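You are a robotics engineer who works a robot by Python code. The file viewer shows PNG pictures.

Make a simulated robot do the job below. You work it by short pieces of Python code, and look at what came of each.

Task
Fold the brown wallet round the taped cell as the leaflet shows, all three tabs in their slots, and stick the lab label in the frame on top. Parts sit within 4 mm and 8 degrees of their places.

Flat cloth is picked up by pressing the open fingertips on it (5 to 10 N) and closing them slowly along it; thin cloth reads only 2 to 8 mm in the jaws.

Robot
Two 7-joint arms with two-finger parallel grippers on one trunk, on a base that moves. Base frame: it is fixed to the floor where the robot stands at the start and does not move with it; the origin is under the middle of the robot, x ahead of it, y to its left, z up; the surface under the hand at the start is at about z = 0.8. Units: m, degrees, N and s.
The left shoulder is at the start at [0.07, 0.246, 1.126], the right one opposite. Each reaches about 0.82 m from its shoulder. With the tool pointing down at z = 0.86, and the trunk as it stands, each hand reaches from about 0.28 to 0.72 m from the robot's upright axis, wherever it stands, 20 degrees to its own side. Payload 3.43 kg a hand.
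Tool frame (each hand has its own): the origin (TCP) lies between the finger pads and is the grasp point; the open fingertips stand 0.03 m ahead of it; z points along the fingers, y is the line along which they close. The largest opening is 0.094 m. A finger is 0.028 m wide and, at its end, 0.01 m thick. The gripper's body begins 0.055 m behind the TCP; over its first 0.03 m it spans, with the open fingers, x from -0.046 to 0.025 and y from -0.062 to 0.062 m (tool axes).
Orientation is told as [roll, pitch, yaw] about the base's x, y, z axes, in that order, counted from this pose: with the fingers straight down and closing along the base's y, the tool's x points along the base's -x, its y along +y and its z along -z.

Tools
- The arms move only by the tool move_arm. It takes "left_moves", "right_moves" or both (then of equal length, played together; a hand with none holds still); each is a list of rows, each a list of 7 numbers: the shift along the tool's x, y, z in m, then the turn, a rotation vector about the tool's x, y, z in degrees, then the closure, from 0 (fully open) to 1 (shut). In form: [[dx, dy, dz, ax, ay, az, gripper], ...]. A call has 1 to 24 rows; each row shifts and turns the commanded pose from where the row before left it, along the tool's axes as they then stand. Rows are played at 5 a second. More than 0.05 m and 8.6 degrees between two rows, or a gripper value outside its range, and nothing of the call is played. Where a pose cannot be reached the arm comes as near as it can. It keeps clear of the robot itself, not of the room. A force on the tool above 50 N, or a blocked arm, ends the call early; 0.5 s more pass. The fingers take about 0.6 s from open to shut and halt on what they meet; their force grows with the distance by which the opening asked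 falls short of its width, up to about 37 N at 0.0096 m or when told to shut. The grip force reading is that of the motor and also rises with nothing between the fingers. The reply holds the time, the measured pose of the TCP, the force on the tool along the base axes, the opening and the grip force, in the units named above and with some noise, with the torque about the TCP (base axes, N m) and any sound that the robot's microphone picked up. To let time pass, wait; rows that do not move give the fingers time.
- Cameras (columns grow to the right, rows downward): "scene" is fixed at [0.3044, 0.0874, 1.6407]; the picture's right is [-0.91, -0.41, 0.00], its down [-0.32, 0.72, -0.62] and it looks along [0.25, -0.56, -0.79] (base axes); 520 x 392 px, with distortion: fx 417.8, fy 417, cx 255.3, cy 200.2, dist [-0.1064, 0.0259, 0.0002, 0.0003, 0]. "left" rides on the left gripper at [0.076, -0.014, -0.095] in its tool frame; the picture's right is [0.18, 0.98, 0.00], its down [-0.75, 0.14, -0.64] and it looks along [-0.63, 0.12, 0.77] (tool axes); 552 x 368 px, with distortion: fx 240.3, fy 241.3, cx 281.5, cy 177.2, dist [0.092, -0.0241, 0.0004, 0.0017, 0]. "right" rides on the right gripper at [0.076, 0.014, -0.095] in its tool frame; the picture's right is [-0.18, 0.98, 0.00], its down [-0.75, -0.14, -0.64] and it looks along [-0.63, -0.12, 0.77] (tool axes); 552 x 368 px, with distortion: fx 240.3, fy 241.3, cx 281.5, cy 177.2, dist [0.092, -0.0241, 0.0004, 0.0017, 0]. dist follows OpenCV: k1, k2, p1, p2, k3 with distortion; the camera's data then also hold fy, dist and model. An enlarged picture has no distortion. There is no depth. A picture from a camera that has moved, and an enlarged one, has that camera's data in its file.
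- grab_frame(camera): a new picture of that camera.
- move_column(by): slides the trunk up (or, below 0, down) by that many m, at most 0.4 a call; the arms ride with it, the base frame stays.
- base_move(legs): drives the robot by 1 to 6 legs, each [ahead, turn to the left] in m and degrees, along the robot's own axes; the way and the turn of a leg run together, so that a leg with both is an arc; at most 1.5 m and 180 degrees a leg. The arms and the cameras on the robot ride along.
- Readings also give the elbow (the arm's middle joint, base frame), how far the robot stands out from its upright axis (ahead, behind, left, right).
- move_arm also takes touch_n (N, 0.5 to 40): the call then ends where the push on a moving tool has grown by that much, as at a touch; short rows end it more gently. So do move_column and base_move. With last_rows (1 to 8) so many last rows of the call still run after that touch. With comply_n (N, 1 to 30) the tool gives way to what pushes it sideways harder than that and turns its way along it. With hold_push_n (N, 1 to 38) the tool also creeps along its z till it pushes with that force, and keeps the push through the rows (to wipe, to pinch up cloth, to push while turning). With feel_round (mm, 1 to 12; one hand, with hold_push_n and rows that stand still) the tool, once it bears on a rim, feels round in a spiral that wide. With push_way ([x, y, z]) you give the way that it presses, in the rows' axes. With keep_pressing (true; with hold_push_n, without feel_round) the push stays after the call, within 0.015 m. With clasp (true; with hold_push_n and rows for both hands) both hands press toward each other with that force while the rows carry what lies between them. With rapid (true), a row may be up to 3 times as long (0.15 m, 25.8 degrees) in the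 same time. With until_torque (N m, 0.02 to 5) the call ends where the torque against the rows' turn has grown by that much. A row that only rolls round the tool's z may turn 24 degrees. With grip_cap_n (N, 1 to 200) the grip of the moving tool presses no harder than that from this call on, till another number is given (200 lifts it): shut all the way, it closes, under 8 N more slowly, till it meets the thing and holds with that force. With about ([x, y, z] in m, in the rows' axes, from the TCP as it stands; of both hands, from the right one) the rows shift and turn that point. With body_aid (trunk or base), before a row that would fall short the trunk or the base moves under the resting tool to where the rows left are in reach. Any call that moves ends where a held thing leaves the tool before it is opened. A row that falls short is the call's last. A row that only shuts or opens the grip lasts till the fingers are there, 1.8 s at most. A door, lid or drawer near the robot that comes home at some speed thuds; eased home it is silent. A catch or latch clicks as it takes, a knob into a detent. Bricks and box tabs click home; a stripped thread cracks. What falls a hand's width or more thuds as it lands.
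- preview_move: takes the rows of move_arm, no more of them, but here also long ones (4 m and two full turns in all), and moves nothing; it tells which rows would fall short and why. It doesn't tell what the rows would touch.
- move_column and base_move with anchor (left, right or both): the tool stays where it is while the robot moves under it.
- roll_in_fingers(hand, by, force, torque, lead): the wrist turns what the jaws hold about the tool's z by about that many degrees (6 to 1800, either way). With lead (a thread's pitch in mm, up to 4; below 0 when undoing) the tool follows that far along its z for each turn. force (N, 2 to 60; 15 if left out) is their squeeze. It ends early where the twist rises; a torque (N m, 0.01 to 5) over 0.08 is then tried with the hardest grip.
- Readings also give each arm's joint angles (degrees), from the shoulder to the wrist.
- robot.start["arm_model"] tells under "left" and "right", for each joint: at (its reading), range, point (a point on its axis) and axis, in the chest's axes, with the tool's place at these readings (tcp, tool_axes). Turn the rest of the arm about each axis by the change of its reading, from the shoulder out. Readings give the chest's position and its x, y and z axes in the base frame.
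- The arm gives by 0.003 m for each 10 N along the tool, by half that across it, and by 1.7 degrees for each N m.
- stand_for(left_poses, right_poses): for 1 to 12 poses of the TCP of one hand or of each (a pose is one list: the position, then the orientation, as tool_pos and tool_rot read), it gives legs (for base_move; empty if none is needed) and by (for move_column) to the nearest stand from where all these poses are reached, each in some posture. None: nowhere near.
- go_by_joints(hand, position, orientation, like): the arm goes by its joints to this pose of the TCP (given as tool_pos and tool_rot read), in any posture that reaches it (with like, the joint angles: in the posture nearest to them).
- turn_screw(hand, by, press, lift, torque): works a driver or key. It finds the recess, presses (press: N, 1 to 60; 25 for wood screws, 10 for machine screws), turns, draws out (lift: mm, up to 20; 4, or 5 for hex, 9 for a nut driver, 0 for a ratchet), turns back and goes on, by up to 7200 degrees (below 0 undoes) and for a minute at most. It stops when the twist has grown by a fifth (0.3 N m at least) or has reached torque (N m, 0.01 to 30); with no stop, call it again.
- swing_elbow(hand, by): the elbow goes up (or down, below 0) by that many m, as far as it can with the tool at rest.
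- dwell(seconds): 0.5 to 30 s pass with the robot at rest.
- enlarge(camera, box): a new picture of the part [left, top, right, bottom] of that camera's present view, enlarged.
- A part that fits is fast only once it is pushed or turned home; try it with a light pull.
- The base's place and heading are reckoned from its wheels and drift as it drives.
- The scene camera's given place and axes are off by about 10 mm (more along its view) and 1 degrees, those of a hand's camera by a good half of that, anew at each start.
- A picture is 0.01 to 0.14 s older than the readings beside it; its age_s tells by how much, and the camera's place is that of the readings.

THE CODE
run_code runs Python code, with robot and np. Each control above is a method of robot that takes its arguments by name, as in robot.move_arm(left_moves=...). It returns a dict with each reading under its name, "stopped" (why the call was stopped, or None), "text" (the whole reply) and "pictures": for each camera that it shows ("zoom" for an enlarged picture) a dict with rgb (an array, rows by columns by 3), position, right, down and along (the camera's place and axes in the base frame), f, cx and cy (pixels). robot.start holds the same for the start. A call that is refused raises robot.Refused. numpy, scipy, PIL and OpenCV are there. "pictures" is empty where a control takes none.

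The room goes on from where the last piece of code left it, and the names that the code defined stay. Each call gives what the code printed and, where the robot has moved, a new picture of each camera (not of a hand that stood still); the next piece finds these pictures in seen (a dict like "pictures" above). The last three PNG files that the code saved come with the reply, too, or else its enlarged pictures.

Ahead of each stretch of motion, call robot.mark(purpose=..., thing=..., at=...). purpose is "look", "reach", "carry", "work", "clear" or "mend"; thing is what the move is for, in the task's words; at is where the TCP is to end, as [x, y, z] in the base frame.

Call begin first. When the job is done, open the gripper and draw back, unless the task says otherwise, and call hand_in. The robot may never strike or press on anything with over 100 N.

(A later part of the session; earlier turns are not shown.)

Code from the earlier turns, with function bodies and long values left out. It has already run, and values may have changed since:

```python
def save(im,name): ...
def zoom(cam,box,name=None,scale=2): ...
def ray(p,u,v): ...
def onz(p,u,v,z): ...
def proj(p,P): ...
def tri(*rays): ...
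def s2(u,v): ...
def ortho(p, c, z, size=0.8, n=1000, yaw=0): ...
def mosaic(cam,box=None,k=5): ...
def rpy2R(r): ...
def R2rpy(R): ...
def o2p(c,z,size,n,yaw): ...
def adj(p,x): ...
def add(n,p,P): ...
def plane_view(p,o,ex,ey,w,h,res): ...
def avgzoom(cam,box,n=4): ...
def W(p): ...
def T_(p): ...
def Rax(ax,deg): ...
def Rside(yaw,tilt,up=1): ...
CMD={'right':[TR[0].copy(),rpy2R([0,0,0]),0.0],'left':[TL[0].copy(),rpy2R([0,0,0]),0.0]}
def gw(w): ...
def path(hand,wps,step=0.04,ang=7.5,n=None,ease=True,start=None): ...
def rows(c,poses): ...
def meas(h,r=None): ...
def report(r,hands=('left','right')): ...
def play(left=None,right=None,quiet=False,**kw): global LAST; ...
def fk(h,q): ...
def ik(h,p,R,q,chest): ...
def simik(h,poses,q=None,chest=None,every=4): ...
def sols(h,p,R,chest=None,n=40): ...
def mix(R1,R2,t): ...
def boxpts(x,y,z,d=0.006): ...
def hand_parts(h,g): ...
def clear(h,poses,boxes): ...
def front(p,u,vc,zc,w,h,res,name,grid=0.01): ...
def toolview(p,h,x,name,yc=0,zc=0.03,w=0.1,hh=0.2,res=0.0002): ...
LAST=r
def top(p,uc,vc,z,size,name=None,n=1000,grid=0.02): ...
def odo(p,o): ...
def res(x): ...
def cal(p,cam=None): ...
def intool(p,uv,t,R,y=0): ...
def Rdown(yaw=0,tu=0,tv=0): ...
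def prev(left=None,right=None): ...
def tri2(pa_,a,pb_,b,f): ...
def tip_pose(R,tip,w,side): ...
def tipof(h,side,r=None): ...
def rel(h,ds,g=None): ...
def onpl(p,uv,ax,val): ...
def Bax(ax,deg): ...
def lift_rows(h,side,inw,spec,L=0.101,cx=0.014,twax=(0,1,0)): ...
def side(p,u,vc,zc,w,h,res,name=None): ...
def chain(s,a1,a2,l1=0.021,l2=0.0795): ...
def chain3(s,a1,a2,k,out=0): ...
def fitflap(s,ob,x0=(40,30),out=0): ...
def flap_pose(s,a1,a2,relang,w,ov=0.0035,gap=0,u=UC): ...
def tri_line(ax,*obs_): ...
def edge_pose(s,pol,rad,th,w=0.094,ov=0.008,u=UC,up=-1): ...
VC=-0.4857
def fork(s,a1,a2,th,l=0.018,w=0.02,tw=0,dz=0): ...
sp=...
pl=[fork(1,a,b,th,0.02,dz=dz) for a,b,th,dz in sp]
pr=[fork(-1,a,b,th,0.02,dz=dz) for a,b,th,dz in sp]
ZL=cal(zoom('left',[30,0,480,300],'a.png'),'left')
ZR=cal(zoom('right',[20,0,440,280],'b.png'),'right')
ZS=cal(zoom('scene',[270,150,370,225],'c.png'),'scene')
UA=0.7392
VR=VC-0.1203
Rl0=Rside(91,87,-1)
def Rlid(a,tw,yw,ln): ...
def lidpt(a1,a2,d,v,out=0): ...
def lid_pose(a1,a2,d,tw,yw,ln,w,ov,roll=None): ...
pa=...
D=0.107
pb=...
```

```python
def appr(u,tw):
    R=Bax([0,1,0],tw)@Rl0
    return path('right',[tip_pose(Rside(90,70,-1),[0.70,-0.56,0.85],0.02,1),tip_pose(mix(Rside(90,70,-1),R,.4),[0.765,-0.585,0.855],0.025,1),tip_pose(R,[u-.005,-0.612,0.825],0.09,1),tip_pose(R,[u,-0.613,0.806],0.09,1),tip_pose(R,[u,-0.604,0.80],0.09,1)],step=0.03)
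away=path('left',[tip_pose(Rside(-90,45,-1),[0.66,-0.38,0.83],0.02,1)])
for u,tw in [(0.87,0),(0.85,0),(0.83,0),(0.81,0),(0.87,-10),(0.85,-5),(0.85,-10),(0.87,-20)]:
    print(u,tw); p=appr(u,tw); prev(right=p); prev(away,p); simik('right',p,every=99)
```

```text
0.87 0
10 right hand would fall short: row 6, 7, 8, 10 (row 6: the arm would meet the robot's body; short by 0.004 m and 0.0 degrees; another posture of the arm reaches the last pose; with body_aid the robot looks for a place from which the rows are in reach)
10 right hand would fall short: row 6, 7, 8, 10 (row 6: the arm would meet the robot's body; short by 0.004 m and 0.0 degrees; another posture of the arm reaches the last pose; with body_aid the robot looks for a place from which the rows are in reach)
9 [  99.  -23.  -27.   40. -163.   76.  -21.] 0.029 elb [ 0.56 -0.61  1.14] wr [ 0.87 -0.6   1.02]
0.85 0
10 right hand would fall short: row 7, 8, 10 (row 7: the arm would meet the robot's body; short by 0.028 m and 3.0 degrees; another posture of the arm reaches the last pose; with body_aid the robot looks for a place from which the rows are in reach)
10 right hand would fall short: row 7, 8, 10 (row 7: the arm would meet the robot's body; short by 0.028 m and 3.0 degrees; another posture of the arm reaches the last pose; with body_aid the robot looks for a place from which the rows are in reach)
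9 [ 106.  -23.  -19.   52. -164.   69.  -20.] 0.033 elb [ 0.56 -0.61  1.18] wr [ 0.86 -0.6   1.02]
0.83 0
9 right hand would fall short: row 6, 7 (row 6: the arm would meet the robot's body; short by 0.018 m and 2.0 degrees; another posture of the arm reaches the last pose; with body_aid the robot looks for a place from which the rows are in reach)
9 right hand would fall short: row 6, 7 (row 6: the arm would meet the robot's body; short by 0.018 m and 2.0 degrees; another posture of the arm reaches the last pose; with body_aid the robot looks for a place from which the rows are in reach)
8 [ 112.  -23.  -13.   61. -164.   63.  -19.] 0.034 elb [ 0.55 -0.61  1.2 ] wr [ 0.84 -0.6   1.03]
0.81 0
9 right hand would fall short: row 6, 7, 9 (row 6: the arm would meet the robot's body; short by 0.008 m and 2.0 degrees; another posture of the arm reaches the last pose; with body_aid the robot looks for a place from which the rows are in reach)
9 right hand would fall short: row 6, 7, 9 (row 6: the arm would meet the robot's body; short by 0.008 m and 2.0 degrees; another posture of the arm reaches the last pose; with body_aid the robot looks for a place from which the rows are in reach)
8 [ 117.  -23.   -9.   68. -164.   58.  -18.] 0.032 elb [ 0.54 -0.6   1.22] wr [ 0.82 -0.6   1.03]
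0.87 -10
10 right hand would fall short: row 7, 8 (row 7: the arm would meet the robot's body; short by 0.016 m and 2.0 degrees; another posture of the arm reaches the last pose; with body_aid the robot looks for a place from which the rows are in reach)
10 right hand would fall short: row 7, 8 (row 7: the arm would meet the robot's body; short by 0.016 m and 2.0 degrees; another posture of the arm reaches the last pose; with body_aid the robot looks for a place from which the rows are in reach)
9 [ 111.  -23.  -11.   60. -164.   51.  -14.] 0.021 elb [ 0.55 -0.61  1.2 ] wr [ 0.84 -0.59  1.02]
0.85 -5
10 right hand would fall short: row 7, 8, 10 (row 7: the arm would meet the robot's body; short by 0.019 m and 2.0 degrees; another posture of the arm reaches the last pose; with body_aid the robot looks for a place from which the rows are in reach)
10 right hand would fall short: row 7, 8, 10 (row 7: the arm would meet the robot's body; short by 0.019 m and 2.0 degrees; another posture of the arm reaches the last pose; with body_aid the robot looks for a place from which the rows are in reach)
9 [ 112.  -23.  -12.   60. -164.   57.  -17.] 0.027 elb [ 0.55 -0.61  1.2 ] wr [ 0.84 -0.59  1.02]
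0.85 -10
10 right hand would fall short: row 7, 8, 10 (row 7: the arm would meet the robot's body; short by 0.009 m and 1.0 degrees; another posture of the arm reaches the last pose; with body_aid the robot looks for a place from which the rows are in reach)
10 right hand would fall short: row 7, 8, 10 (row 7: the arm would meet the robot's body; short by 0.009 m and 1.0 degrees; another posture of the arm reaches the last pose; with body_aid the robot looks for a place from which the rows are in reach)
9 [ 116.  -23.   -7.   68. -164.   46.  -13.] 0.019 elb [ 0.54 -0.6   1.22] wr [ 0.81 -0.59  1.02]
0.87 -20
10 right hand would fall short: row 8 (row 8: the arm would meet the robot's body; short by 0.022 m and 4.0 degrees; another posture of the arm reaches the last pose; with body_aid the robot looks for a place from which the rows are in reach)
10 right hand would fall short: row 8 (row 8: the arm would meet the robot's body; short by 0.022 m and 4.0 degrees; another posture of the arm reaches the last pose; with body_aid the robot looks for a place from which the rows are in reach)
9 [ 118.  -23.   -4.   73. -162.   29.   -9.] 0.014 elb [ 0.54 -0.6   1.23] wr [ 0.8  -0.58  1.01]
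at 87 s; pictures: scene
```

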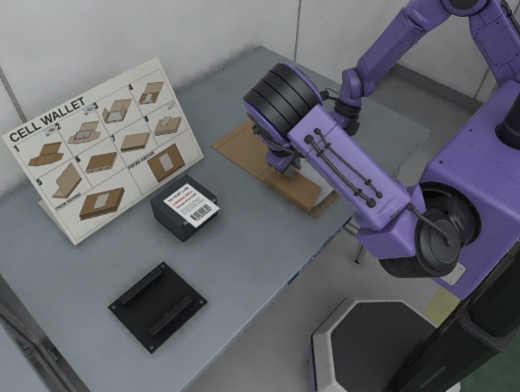

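```python
tgt=tip_pose(Rl0,[0.872,-0.613,0.80],0.09,1)
sols('right',tgt[0],tgt[1],n=30)
pa=path('right',[tip_pose(Rside(90,68,-1),[0.685,-0.556,0.85],0.02,1),tip_pose(Rside(90,68,-1),[0.735,-0.58,0.88],0.02,1),tip_pose(Bax([0,1,0],-12)@Rside(90,70,-1),[0.80,-0.63,0.90],0.03,1)],step=0.03)
pa[-2][2]=gw(0.055); pa[-1][2]=gw(0.09)
robot.mark(purpose='reach',thing='lid of the wallet',at=list(tgt[0]))
if prev(right=pa): r=play(right=pa)
ZL=cal(zoom('left',[0,0,330,220],'a.png'),'left'); ZR=cal(zoom('right',[20,0,440,280],'b.png'),'right')
```

```text
[  72.    6.  112.   39.  -81. -105. -119.] elb [ 0.3  -0.86  1.05]
   [77.  7. 98. 39. 49. 99. -1.] elb [ 0.3  -0.87  1.06]
   [  84.    7.   79.   39.  -55.  -91. -124.] elb [ 0.3  -0.87  1.09]
   [85.  7. 74. 39. 76. 89.  3.] elb [ 0.31 -0.87  1.1 ]
   [  97.   -0.   39.   39.  -19.  -77. -136.] elb [ 0.32 -0.85  1.14]
   [100.  -6.  23.  39. 138.  73.  -3.] elb [ 0.32 -0.83  1.15]
   [ 100.   -7.   20.   39.    2.  -73. -143.] elb [ 0.32 -0.82  1.15]
8 every row is in reach
t 88.8 stopped: None ["right joints allow a turn about the tool's z of: [40.0, -140.0]", 'stops so far: 1, the hardest at 69 N']
  right uvz [ 0.7937 -0.6269  0.9334] err mm [ 0.7 -0.8  0.8] deg [-0.  -0.1 -0.1] F [-0.3  0.2 -0.4] M [0.03 0.02 0.  ] w 0.0897 0.1 q [139.2, -8.0, -2.1, 94.2, -148.1, 46.8, -44.5] elb [ 0.5  -0.67  1.32]
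at 89 s; pictures: scene, right, a.png, b.png
```

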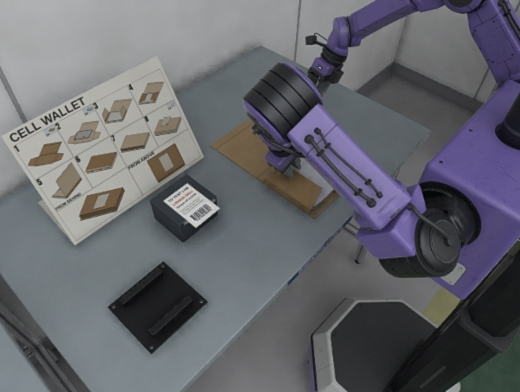

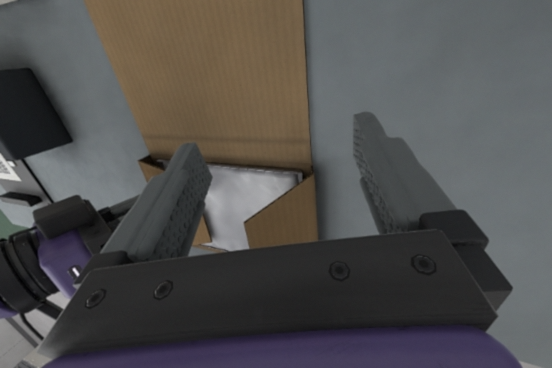

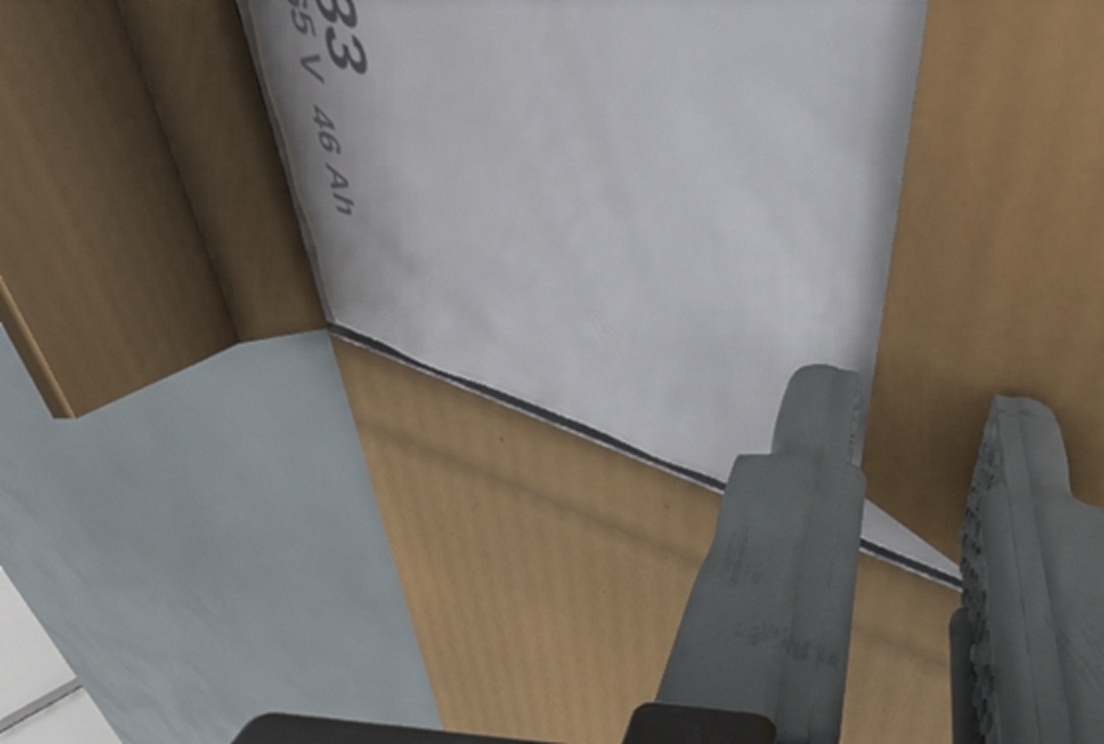

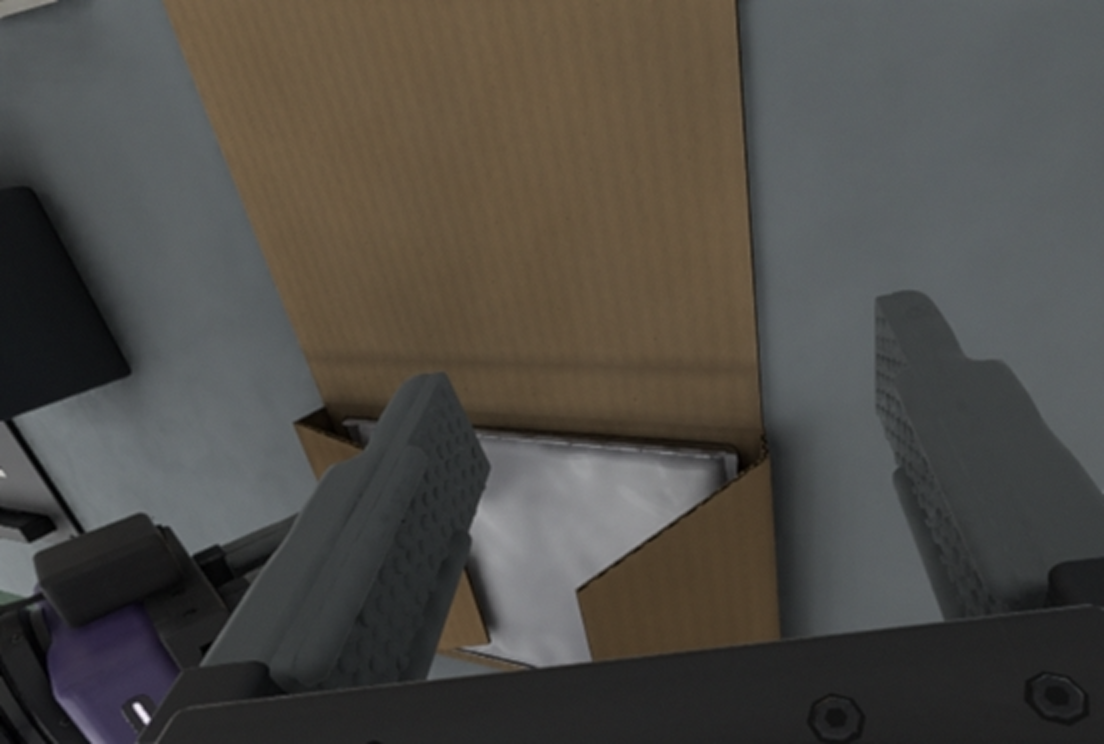

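```python
fitflap(-1,[(ZL,'tf',s2(77,417)),(ZL,'hf',s2(241,343)),(ZR,'tf',s2(576,591))],(70,60))
print(onpl(ZR,s2(737,20),2,0.803),onpl(ZR,s2(760,400),2,0.803))
pre=tip_pose(Rl0,[0.868,-0.613,0.84],0.09,1)
pb=path('right',[tip_pose(Rl0,[0.872,-0.606,0.80],0.09,1),lid_pose(4,3,D,-19,0,7,.09,.004),lid_pose(11,9,D,-20,-4,27,.09,.004),lid_pose(25,15,D,-20,-2,60,.09,.012),lid_pose(50,18,D,0,0,87,.05,.024),lid_pose(72,18,D,20,0,87,.012,.024),lid_pose(0,100,D,20,0,87,.003,.024)],start=pre)
for q0 in ([97,0,39,39,-19,-77,-136],[85,7,74,39,76,89,3]): simik('right',pb,q0,every=3); print()
```

```text
angles [77.1223 55.4507] res [-0.2  0.8 -3.2 -1.2 -2.6  0.4] (array([-0.6107,  0.8235]), array([-0.5569,  0.882 ]))
[ 0.8743 -0.6046  0.803 ] [ 0.7522 -0.6042  0.803 ]
2 [  99.    9.   49.   56.  -41.  -63. -129.] 0.0 elb [ 0.58 -0.74  1.15] wr [ 0.84 -0.58  1.02]
5 [ 109.   19.   42.   84.  -78.  -31. -108.] 0.0 elb [ 0.56 -0.79  1.2 ] wr [ 0.77 -0.61  1.01]
8 [ 104.   38.   52.   97. -120.  -17.  -86.] 0.0 elb [ 0.52 -0.87  1.17] wr [ 0.73 -0.67  1.  ]
11 [  93.   51.   61.   99. -123.    8. -112.] 0.0 elb [ 0.48 -0.92  1.12] wr [ 0.71 -0.73  0.97]
14 [  99.   48.   45.   92. -133.   45. -123.] 0.0 elb [ 0.49 -0.91  1.14] wr [ 0.72 -0.77  0.93]
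17 [ 105.   35.   28.   81. -145.   79. -137.] 0.0 elb [ 0.53 -0.87  1.17] wr [ 0.75 -0.8   0.93]
20 [ 111.   27.   17.   79. -153.   93. -153.] 0.0 elb [ 0.54 -0.84  1.19] wr [ 0.77 -0.8   0.95]
23 [ 123.   26.   12.   91. -152.   76. -160.] 0.0 elb [ 0.52 -0.83  1.25] wr [ 0.74 -0.79  1.  ]
25 [ 118.   31.   18.   90. -154.   69. -167.] 0.0 elb [ 0.52 -0.86  1.22] wr [ 0.74 -0.79  0.97]

2 [87. 15. 75. 56. 74. 77. 17.] 0.0 elb [ 0.57 -0.76  1.1 ] wr [ 0.84 -0.58  1.02]
5 [89. 31. 73. 84. 58. 54. 46.] 0.0 elb [ 0.55 -0.84  1.11] wr [ 0.77 -0.61  1.01]
8 [84. 45. 78. 97. 53. 31. 61.] 0.0 elb [ 0.5 -0.9  1.1] wr [ 0.73 -0.67  1.  ]
11 [ 99.  48.  52.  99.  78. -13.  62.] 0.0 elb [ 0.49 -0.91  1.14] wr [ 0.71 -0.73  0.97]
14 [ 97.  49.  48.  93.  67. -44.  81.] 0.0 elb [ 0.49 -0.92  1.13] wr [ 0.72 -0.77  0.93]
17 [ 96.  45.  47.  81.  58. -69.  93.] 0.0 elb [ 0.5  -0.9   1.13] wr [ 0.75 -0.8   0.93]
20 [ 99.  43.  45.  79.  50. -79.  91.] 0.0 elb [ 0.51 -0.9   1.14] wr [ 0.77 -0.8   0.95]
23 [112.  46.  38.  91.  34. -63.  77.] 0.0 elb [ 0.49 -0.91  1.18] wr [ 0.74 -0.79  1.  ]
25 [106.  47.  41.  90.  33. -58.  64.] 0.0 elb [ 0.49 -0.91  1.17] wr [ 0.74 -0.79  0.97]
at 89 s; pictures: none, as the robot has not moved
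```

```python
chest=(np.array(LAST['chest position']),np.array(LAST['chest axes']).T)
q0=np.array(LAST['right_joint angles'])
pre=tip_pose(Bax([0,1,0],-10)@Rside(91,80,-1),[0.86,-0.63,0.875],0.09,1)
q1,e,_=ik('right',pre[0],pre[1],[95,10,60,55,90,75,10],chest); print(q1,e)
for t in np.linspace(0,1,9):
    p,R,pts,_=fk('right',q0+t*(q1-q0)); print(T_(chest[1]@p+chest[0]),T_(chest[1]@R[:,2]).round(2))
```

```text
[102.7248  24.8871  64.1758  71.5816  89.6786  71.7276  17.7554] 4.176769820361727e-06
[ 0.7931 -0.6272  0.9358] [ 0.2   0.34 -0.92]
[ 0.8195 -0.525   0.9637] [ 0.3   0.71 -0.64]
[ 0.8625 -0.4735  1.0213] [ 0.51  0.83 -0.25]
[ 0.9142 -0.4827  1.0731] [0.76 0.65 0.06]
[ 0.9572 -0.5377  1.0873] [0.95 0.28 0.14]
[ 0.9731 -0.6043  1.0532] [ 0.99 -0.11 -0.07]
[ 0.9531 -0.6449  0.9877] [ 0.83 -0.31 -0.46]
[ 0.9056 -0.6381  0.9278] [ 0.52 -0.2  -0.83]
[ 0.8528 -0.5909  0.9116] [ 0.17  0.17 -0.97]
at 89 s; pictures: none, as the robot has not moved
```

```python
pre=tip_pose(Bax([0,1,0],-4)@Rside(91,85,-1),[0.86,-0.618,0.86],0.09,1)
q1,e,_=ik('right',pre[0],pre[1],[95,10,60,55,90,75,10],chest); print(q1,e)
r=robot.go_by_joints(hand='right',position=[float(x) for x in pre[0]],orientation=[float(x) for x in R2rpy(pre[1])],like=[float(x) for x in q1]); LAST=r
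CMD['right']=list(pre); report(r)
```

```text
[100.1525  15.6114  62.3566  59.9381  90.4638  80.4098  12.6704] 6.948407184424717e-06
t 93.8 stopped: None ['stops so far: 1, the hardest at 69 N']
  left uvz [ 0.6951 -0.4208  0.8574] err mm [-0.9  1.8 -1. ] deg [-0.2 -0.1 -0.1] F [-0.  -1.1  0.1] M [-0.04  0.01 -0.01] w 0.0198 0.1 q [127.0, 12.3, 29.7, 105.3, -13.9, -28.7, 36.6] elb [ 0.54 -0.17  1.28]
  right uvz [ 0.857  -0.5763  0.8922] err mm [ 0.1 -0.5 -1.5] deg [-0.   0.1 -0.2] F [ 0.3 -0.2 -0.4] M [0.03 0.01 0.  ] w 0.0897 0.0 q [99.9, 15.8, 63.1, 59.9, 89.6, 81.1, 12.6] elb [ 0.57 -0.77  1.16]
at 94 s; pictures: scene, right
```

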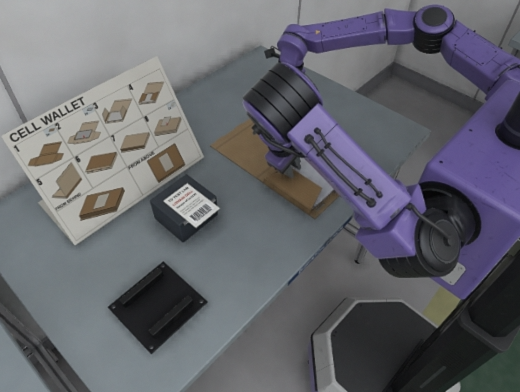

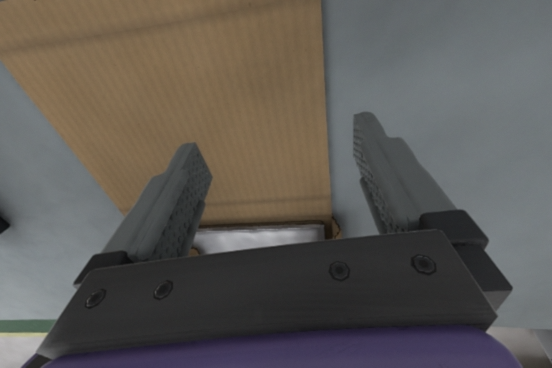

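```python
p=cal(seen['right'],'right'); print(onpl(p,(322.3,10),2,0.803),onpl(p,(330.5,200),2,0.803))
way=CMD['left'][1].T@np.array([0,0,-1.])
robot.mark(purpose='work',thing='left side flap of the wallet',at=list(CMD['left'][0]-[0,0,0.004]))
r=play(rel('left',[[0,0,-0.002]]*3),hold_push_n=15,push_way=[float(x) for x in way],keep_pressing=True)
pr=path('right',[tip_pose(Rl0,[0.866,-0.612,0.815],0.09,1),tip_pose(Rl0,[0.866,-0.611,0.803],0.09,1)],step=0.015)
robot.mark(purpose='reach',thing='lid of the wallet',at=list(pr[-1][0]))
if prev(right=pr): r=play(right=pr); print(tipof('right',1))
Z=cal(zoom('right',[310,70,430,150],'a.png'),'right')
```

```text
[ 0.9181 -0.604   0.803 ] [ 0.7602 -0.6025  0.803 ]
t 94.6 stopped: None ["left joints allow a turn about the tool's z of: [250.0, -190.0]", 'stops so far: 1, the hardest at 69 N']
  left uvz [ 0.6937 -0.421   0.8527] err mm [0. 0. 0.] deg [0. 0. 0.] F [-1.7  0.4 18. ] M [ 0.19  0.09 -0.02] w 0.0194 0.0 q [126.1, 11.9, 29.5, 104.7, -14.2, -27.9, 36.1] elb [ 0.55 -0.17  1.27]
6 every row is in reach
t 97.2 stopped: None ["right joints allow a turn about the tool's z of: [160.0, -170.0]", 'stops so far: 1, the hardest at 69 N']
  right uvz [ 0.8646 -0.5671  0.8346] err mm [-0.7  0.5 -0.7] deg [-0.1 -0.2  0.1] F [-0.2  0.7 -0.5] M [ 0.03 -0.04  0.  ] w 0.0897 0.0 q [91.1, 6.7, 61.7, 43.8, 90.5, 83.2, 5.9] elb [ 0.58 -0.72  1.11]
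[ 0.8655 -0.6104  0.8024]
at 97 s; pictures: scene, right, left, a.png
```

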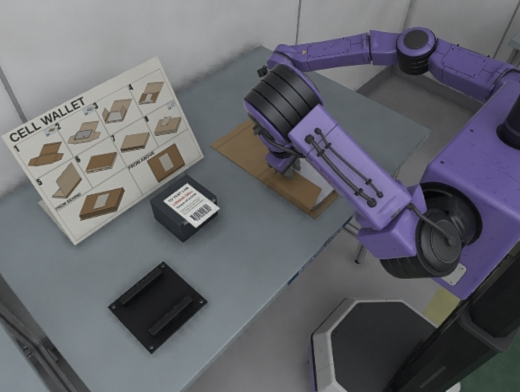

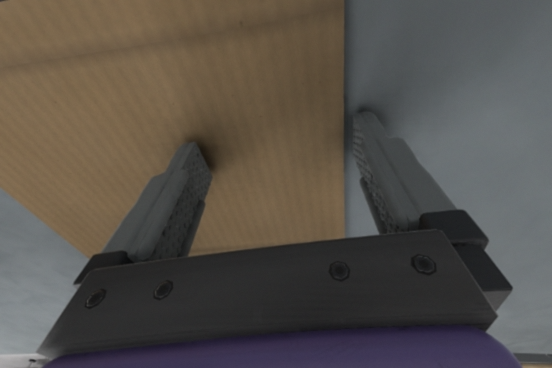

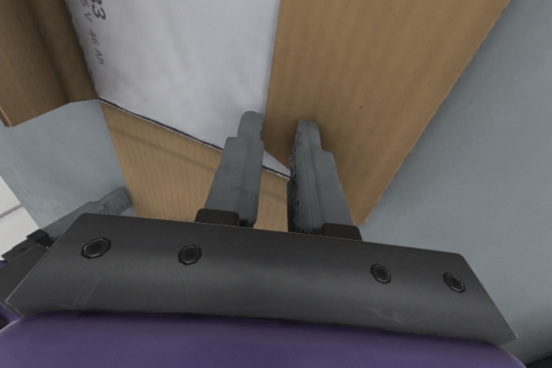

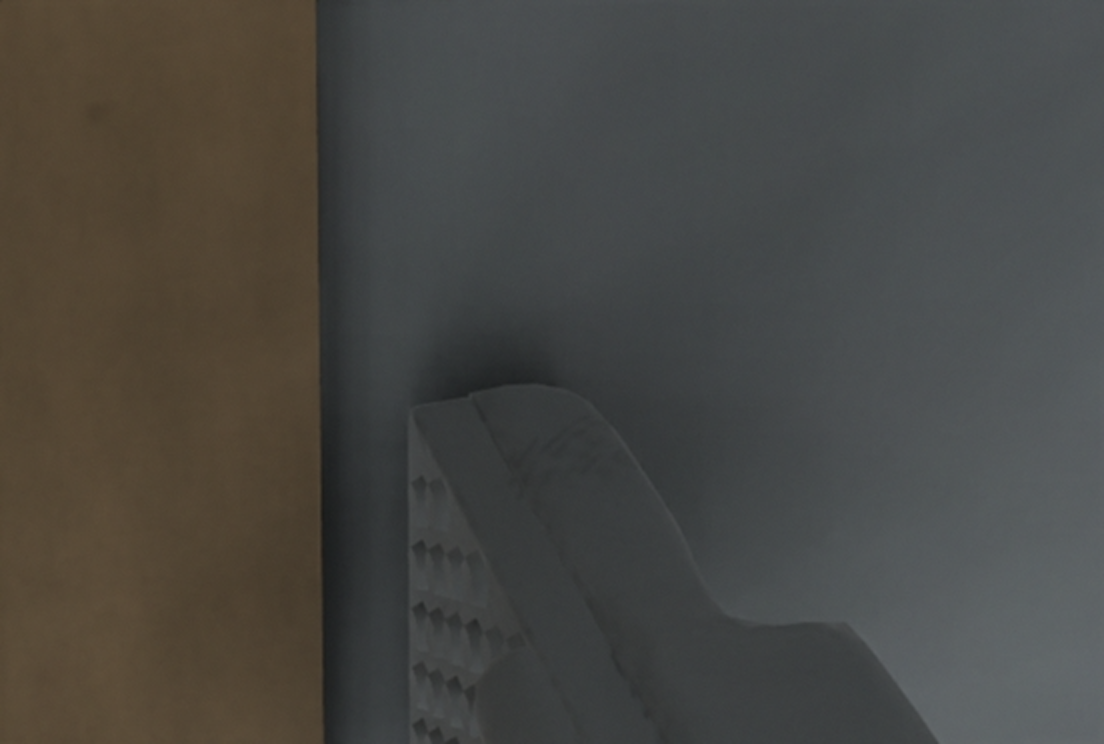

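```python
print(onpl(Z,s2(317,5),2,0.803),onpl(Z,s2(323,740),2,0.803))
Rl0=Rside(92,87,-1)
pr=[tip_pose(Rl0,[0.866,v,z],0.09,1) for v,z in [(-.6095,.8012),(-.607,.8005),(-.6045,.8004),(-.603,.8004),(-.603,.8004),(-.603,.8004)]]
robot.mark(purpose='work',thing='lid of the wallet',at=list(W([0.74,-0.612,0.935])))
r=play(right=pr); print(tipof('right',1)); report(r,['left'])
Z=cal(zoom('right',[310,70,430,150],'a.png'),'right')
```

```text
[ 0.9029 -0.6054  0.803 ] [ 0.8573 -0.6053  0.803 ]
t 98.5 stopped: None ["right joints allow a turn about the tool's z of: [160.0, -170.0]", 'stops so far: 1, the hardest at 69 N']
  right uvz [ 0.8658 -0.5623  0.8333] err mm [ 1.3 -2.7  0.6] deg [-0.3 -0.3 -0.2] F [-0.4 -4.3 -0.2] M [-0.12 -0.04 -0.07] w 0.0906 2.3 q [90.7, 5.4, 61.7, 42.4, 90.4, 83.5, 5.0] elb [ 0.58 -0.72  1.11]
[ 0.8673 -0.6062  0.8012]
t 98.5 stopped: None ["right joints allow a turn about the tool's z of: [160.0, -170.0]", 'stops so far: 1, the hardest at 69 N']
  left uvz [ 0.6956 -0.4228  0.8526] err mm [ 1.9 -1.8 -0.1] deg [ 0.1 -0.  -0.1] F [-0.5  0.7 14.9] M [0.15 0.04 0.05] w 0.0196 0.0 q [126.3, 11.9, 29.4, 104.8, -14.1, -28.0, 36.2] elb [ 0.55 -0.17  1.27]
at 99 s; pictures: scene, right, a.png
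```

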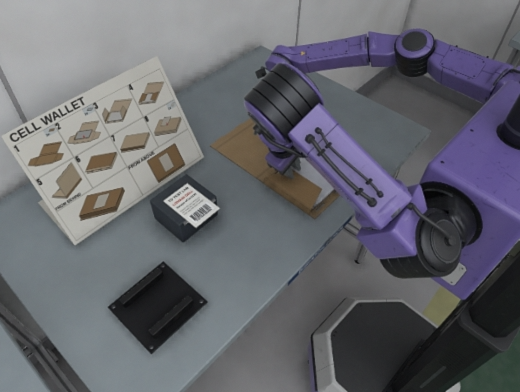

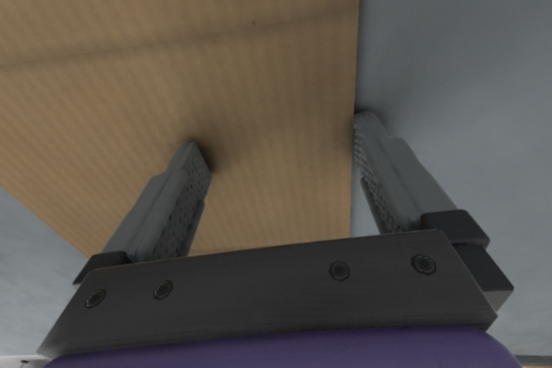

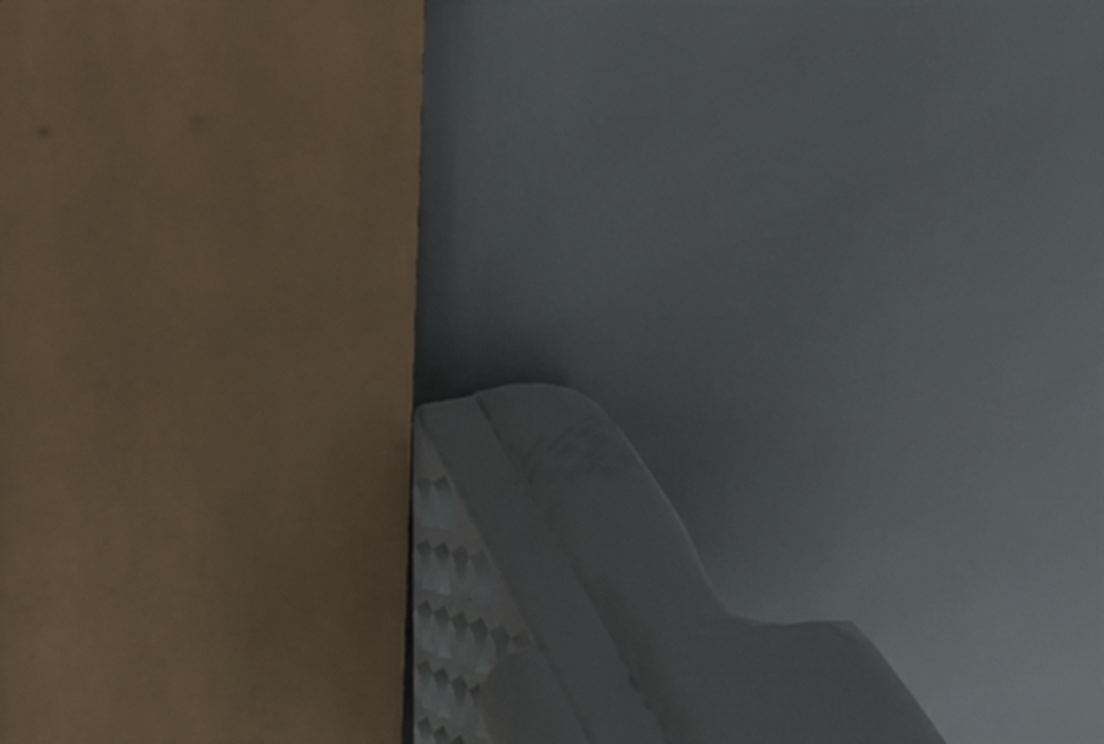

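```python
c=CMD['right']; q=np.array([0.014,0.045,0.03]); P=T_(c[0]+c[1]@q); Lr=P[0]-0.751
pr=[]
for a,tw,yw,ln in [(-0.55,0,0,0),(0.1,0,0,0),(1.6,-3,0,1.2),(3.2,-8,0,3),(5,-13,0,5),(7,-18,0,7),(9.5,-20,-2.5,10),(12,-20,-4,14),(15,-20,-4.5,18),(17,-20,-4.5,22)]:
    R=Rlid(max(a,0)*1.1,tw,yw,ln); A=np.radians(a); pr.append([W(P+[Lr*(np.cos(A)-1),0,Lr*np.sin(A)])-R@q,R,c[2]])
way=c[1].T@W([0,1,-0.2]); way/=np.linalg.norm(way)
if prev(right=pr):
    r=play(right=pr,hold_push_n=4.5,push_way=[float(x) for x in way],keep_pressing=True); print(tipof('right',1),T_(CMD['right'][0]-pr[-1][0])); report(r,['left'])
    Z=cal(zoom('right',[270,60,450,180],'a.png'),'right'); ZL=cal(zoom('left',[20,80,260,240],'b.png'),'left')
```

```text
10 every row is in reach
t 101.2 stopped: None ["right joints allow a turn about the tool's z of: [150.0, -360.0]", 'stops so far: 1, the hardest at 69 N']
  right uvz [ 0.8417 -0.5639  0.8696] err mm [0. 0. 0.] deg [0. 0. 0.] F [ 0.6 -0.1 -1.1] M [-0.02 -0.01  0.01] w 0.0898 0.0 q [94.7, 38.0, 64.2, 95.7, 47.7, 33.2, 74.2] elb [ 0.53 -0.87  1.13]
[ 0.8645 -0.5935  0.8307] [0.0012 0.0066 0.0007]
t 101.2 stopped: None ["right joints allow a turn about the tool's z of: [150.0, -360.0]", 'stops so far: 1, the hardest at 69 N']
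  left uvz [ 0.6957 -0.4226  0.8525] err mm [ 2.  -1.6 -0.2] deg [0.  0.  0.1] F [-1.3 -1.  14.5] M [0.12 0.05 0.04] w 0.0195 0.1 q [126.2, 11.9, 29.5, 104.8, -14.1, -28.0, 36.2] elb [ 0.55 -0.17  1.27]
at 101 s; pictures: scene, right, a.png, b.png
```

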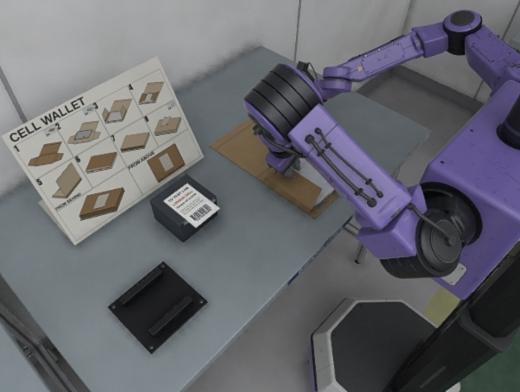

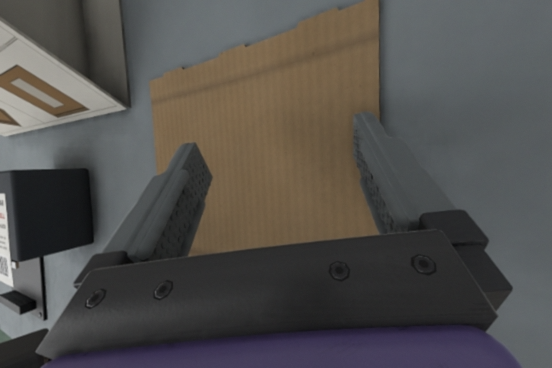

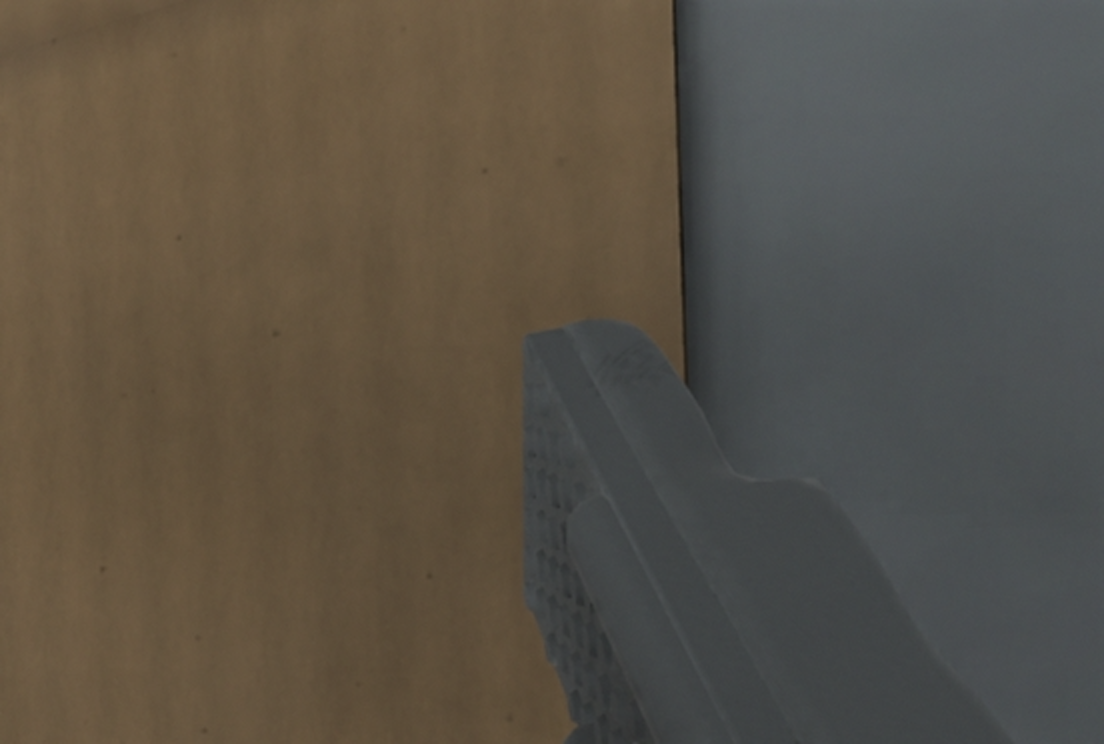

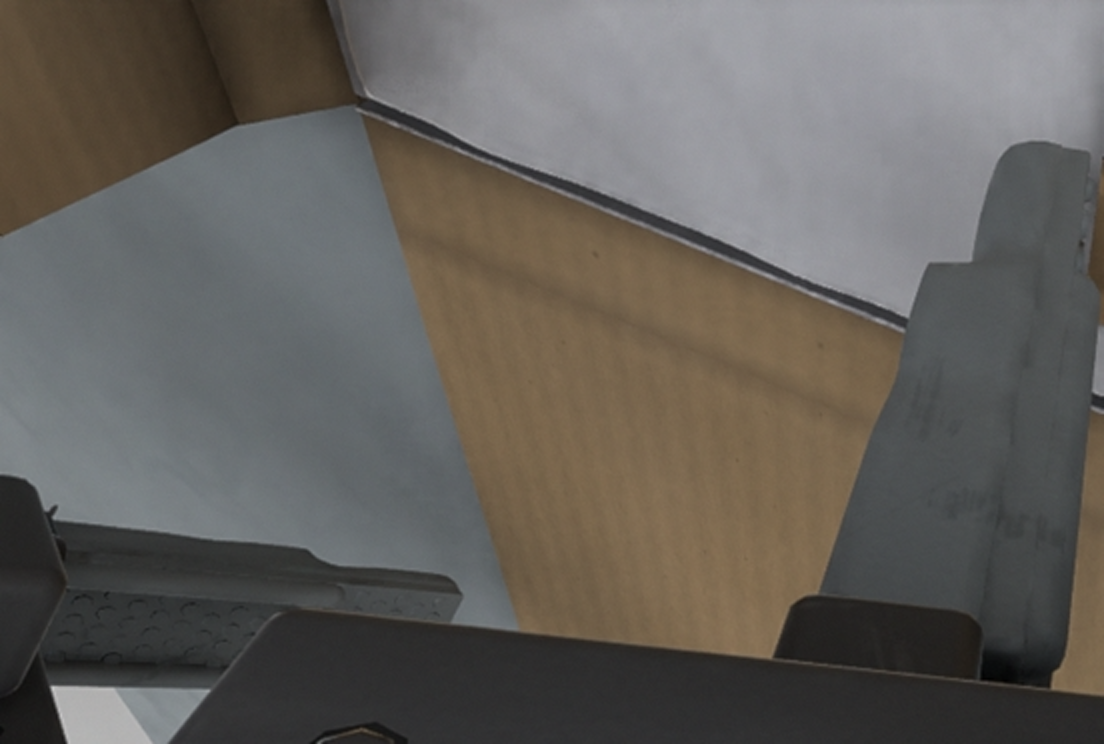

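```python
print([l for l in r['text'].split('\n') if 'press' in l])
pr=path('right',[tip_pose(mix(CMD['right'][1],Rl0,0.75),[0.866,-0.610,0.816],0.09,1),tip_pose(Rl0,[0.866,-0.610,0.8035],0.09,1)],step=0.012)
robot.mark(purpose='mend',thing='lid of the wallet',at=list(pr[-1][0]))
if prev(right=pr): r=play(right=pr,touch_n=10); print(tipof('right',1))
Z=cal(zoom('right',[310,70,430,150],'a.png'),'right')
```

```text
['left_still pressing with: 15', 'right_still pressing with: 4.5']
8 every row is in reach
t 103.8 stopped: None ["right joints allow a turn about the tool's z of: [170.0, -170.0]", 'stops so far: 1, the hardest at 69 N']
  right uvz [ 0.8638 -0.5659  0.8355] err mm [-0.7  0.8 -0.3] deg [-0.2  0.1  0.2] F [0.1 0.6 0.4] M [ 0.01  0.   -0.01] w 0.0898 0.0 q [92.3, 5.4, 58.3, 42.7, 94.7, 82.8, 3.8] elb [ 0.58 -0.72  1.12]
[ 0.8654 -0.6092  0.8033]
at 104 s; pictures: scene, right, a.png
```

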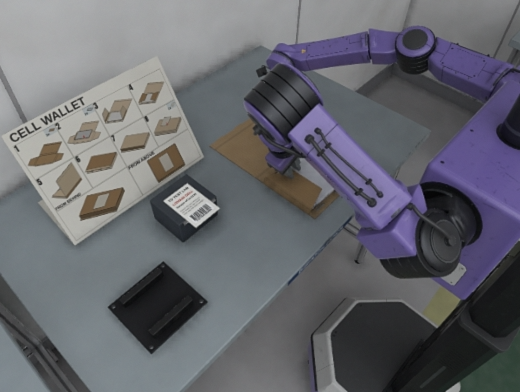

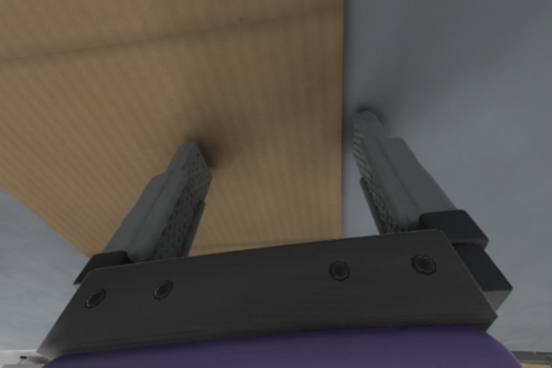

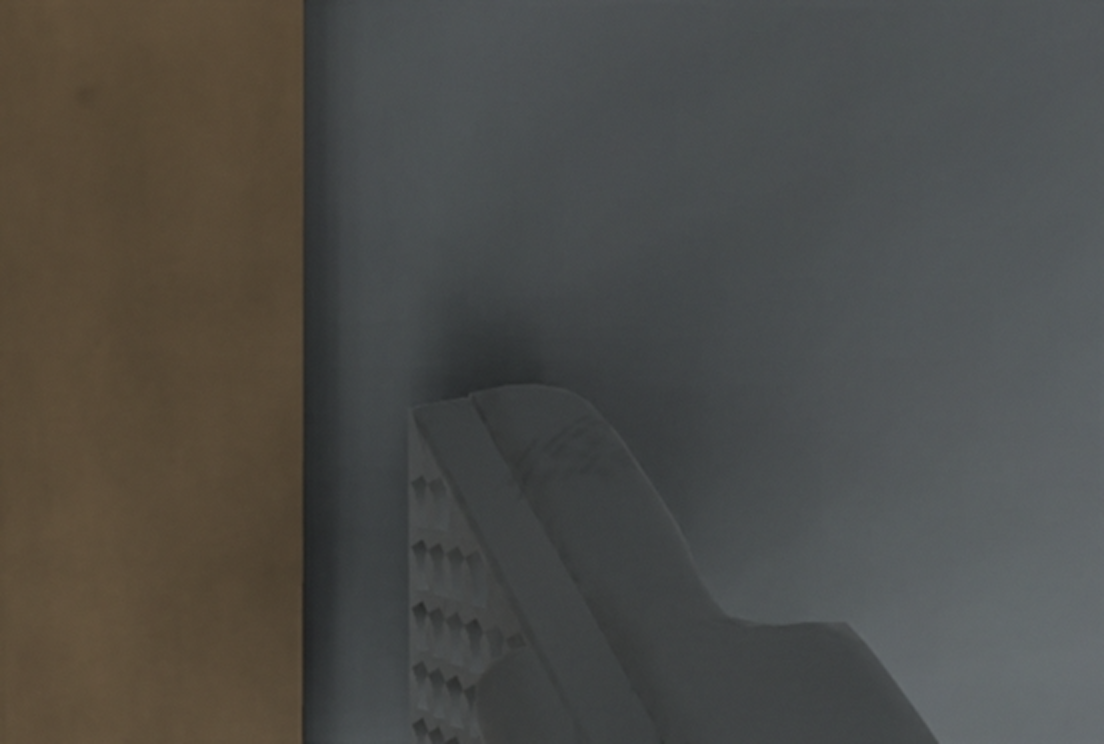

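```python
print(onpl(Z,s2(303,5),2,0.803),onpl(Z,s2(302,740),2,0.803))
CMD['left'][0],CMD['left'][1]=meas('left')
way=CMD['left'][1].T@np.array([0,0,-1.])
r=play([CMD['left']]*2,hold_push_n=24,push_way=[float(x) for x in way],keep_pressing=True)
Rl0=Rside(92.8,86.5,-1)
pr=[tip_pose(Rl0,[0.866,v,z],0.09,1) for v,z in [(-.608,.8015),(-.607,.8005),(-.607,.8003)]]
pr+=[[pr[-1][0],Rl0,1.0]]*4
robot.mark(purpose='work',thing='lid of the wallet',at=list(W([0.74,-0.612,0.935])))
r=play(right=pr,grip_cap_n=2.5); print(tipof('right',1)); report(r,['left'])
Z=cal(zoom('right',[310,70,430,150],'a.png'),'right')
```

```text
[ 0.9049 -0.602   0.803 ] [ 0.8587 -0.6023  0.803 ]
t 104.5 stopped: None ["left joints allow a turn about the tool's z of: [250.0, -190.0]", 'stops so far: 1, the hardest at 69 N']
  left uvz [ 0.695  -0.4221  0.8521] err mm [0. 0. 0.] deg [0. 0. 0.] F [-0.6  0.1 21.6] M [ 0.18 -0.    0.  ] w 0.0195 0.1 q [126.1, 11.9, 29.4, 104.7, -14.2, -27.7, 36.0] elb [ 0.55 -0.17  1.27]
t 111.3 stopped: None ["right joints allow a turn about the tool's z of: [170.0, -170.0]", 'stops so far: 1, the hardest at 69 N']
  right uvz [ 0.8648 -0.5678  0.8336] err mm [ 0.9 -3.8  0.6] deg [-0.4  0.1 -0. ] F [ 2.3 -4.4  0.5] M [-0.11 -0.03 -0.04] w 0.0745 2.1 q [91.9, 5.6, 58.5, 42.7, 94.7, 82.4, 3.2] elb [ 0.58 -0.72  1.12]
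[ 0.8665 -0.6033  0.8016]
t 111.3 stopped: None ["right joints allow a turn about the tool's z of: [170.0, -170.0]", 'stops so far: 1, the hardest at 69 N']
  left uvz [ 0.6947 -0.4216  0.8518] err mm [-0.3  0.5 -0.3] deg [0.2 0.3 0.3] F [-0.9 -1.6 22.5] M [0.17 0.06 0.04] w 0.0187 0.0 q [126.0, 11.8, 29.4, 104.5, -14.0, -27.9, 36.1] elb [ 0.55 -0.18  1.28]
at 112 s; pictures: scene, right, a.png
```

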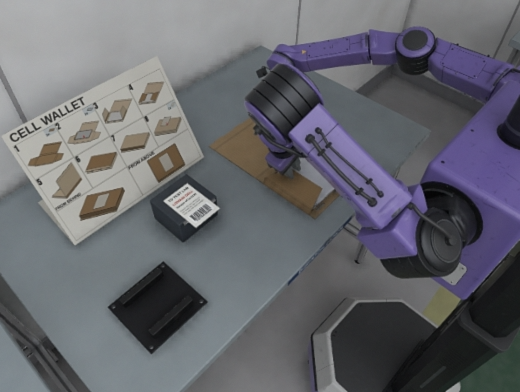

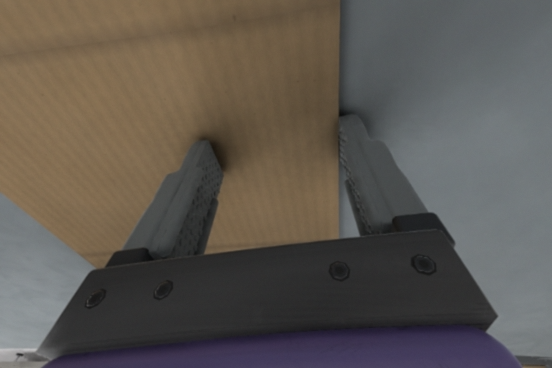

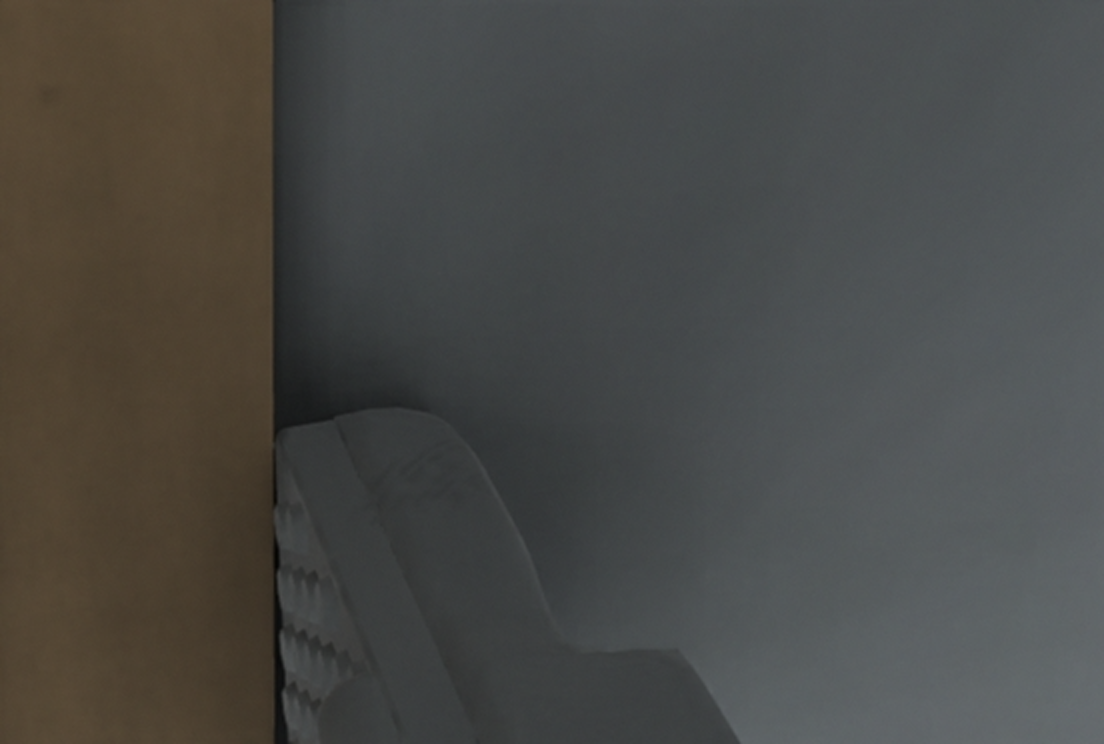

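```python
r=play(right=rel('right',[[0,0.0005,-0.0009],[0,0.001,-0.0016]])); print(tipof('right',1))
```

```text
t 114.1 stopped: None ["right joints allow a turn about the tool's z of: [170.0, -170.0]", 'stops so far: 1, the hardest at 69 N']
  right uvz [ 0.8644 -0.5669  0.8333] err mm [ 0.5 -4.   1.9] deg [-0.4  0.1 -0. ] F [ 0.3 -5.3  2.4] M [-0.21 -0.04 -0.07] w 0.0746 2.8 q [91.7, 5.2, 58.5, 42.2, 94.8, 82.5, 3.1] elb [ 0.58 -0.72  1.12]
[ 0.8661 -0.6025  0.8013]
at 114 s; pictures: scene
```

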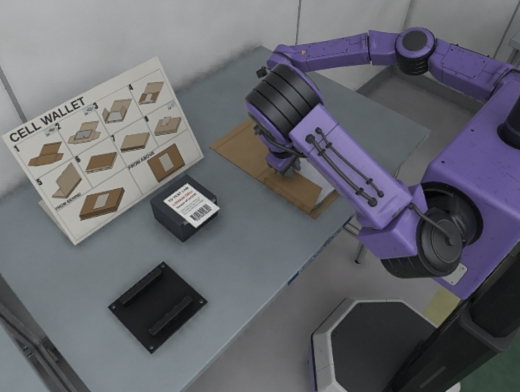

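```python
ZL=cal(zoom('left',[85,165,175,225],'b.png'),'left')
c=CMD['right']; qf=np.array([0.014,0.0373,0.03]); P=T_(c[0]+c[1]@qf)+[0,0,0.0015]; Lr=P[0]-0.751; print(P)
def lidrow(a,tw,yw,ln,dv=0):
    R=Rlid(a*1.1,tw,yw,ln); A=np.radians(a); return [W(P+[Lr*(np.cos(A)-1),dv,Lr*np.sin(A)])-R@qf,R,1.0]
pr=[lidrow(0.5+6.3*t,-17*t,0,6.2*t,0.001*min(1,3*t)) for t in np.linspace(0,1,11)]
if prev(right=pr):
    r=play(right=pr); print(tipof('right',1)); report(r,['left'])
    Z=cal(zoom('right',[280,70,430,170],'a.png'),'right'); ZL=cal(zoom('left',[85,165,175,225],'c.png'),'left')
```

```text
[ 0.8796 -0.5976  0.8007]
11 every row is in reach
t 120.5 stopped: None ["right joints allow a turn about the tool's z of: [130.0, -220.0]", 'stops so far: 1, the hardest at 69 N']
  right uvz [ 0.8505 -0.5654  0.8419] err mm [-0.1 -0.4 -0.4] deg [-0.3  0.1 -0. ] F [-0.   0.9 -0.6] M [-0.02  0.03  0.  ] w 0.0525 0.6 q [100.1, 23.5, 56.5, 81.4, 74.3, 48.1, 45.7] elb [ 0.56 -0.81  1.16]
[ 0.865  -0.5866  0.8113]
t 120.5 stopped: None ["right joints allow a turn about the tool's z of: [130.0, -220.0]", 'stops so far: 1, the hardest at 69 N']
  left uvz [ 0.6948 -0.4218  0.8517] err mm [-0.2  0.3 -0.4] deg [0.  0.2 0.4] F [-1.2 -2.4 22.3] M [0.09 0.02 0.06] w 0.0187 0.0 q [125.9, 11.9, 29.5, 104.5, -14.0, -27.8, 36.1] elb [ 0.55 -0.18  1.27]
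at 121 s; pictures: scene, right, b.png, a.png, c.png
```

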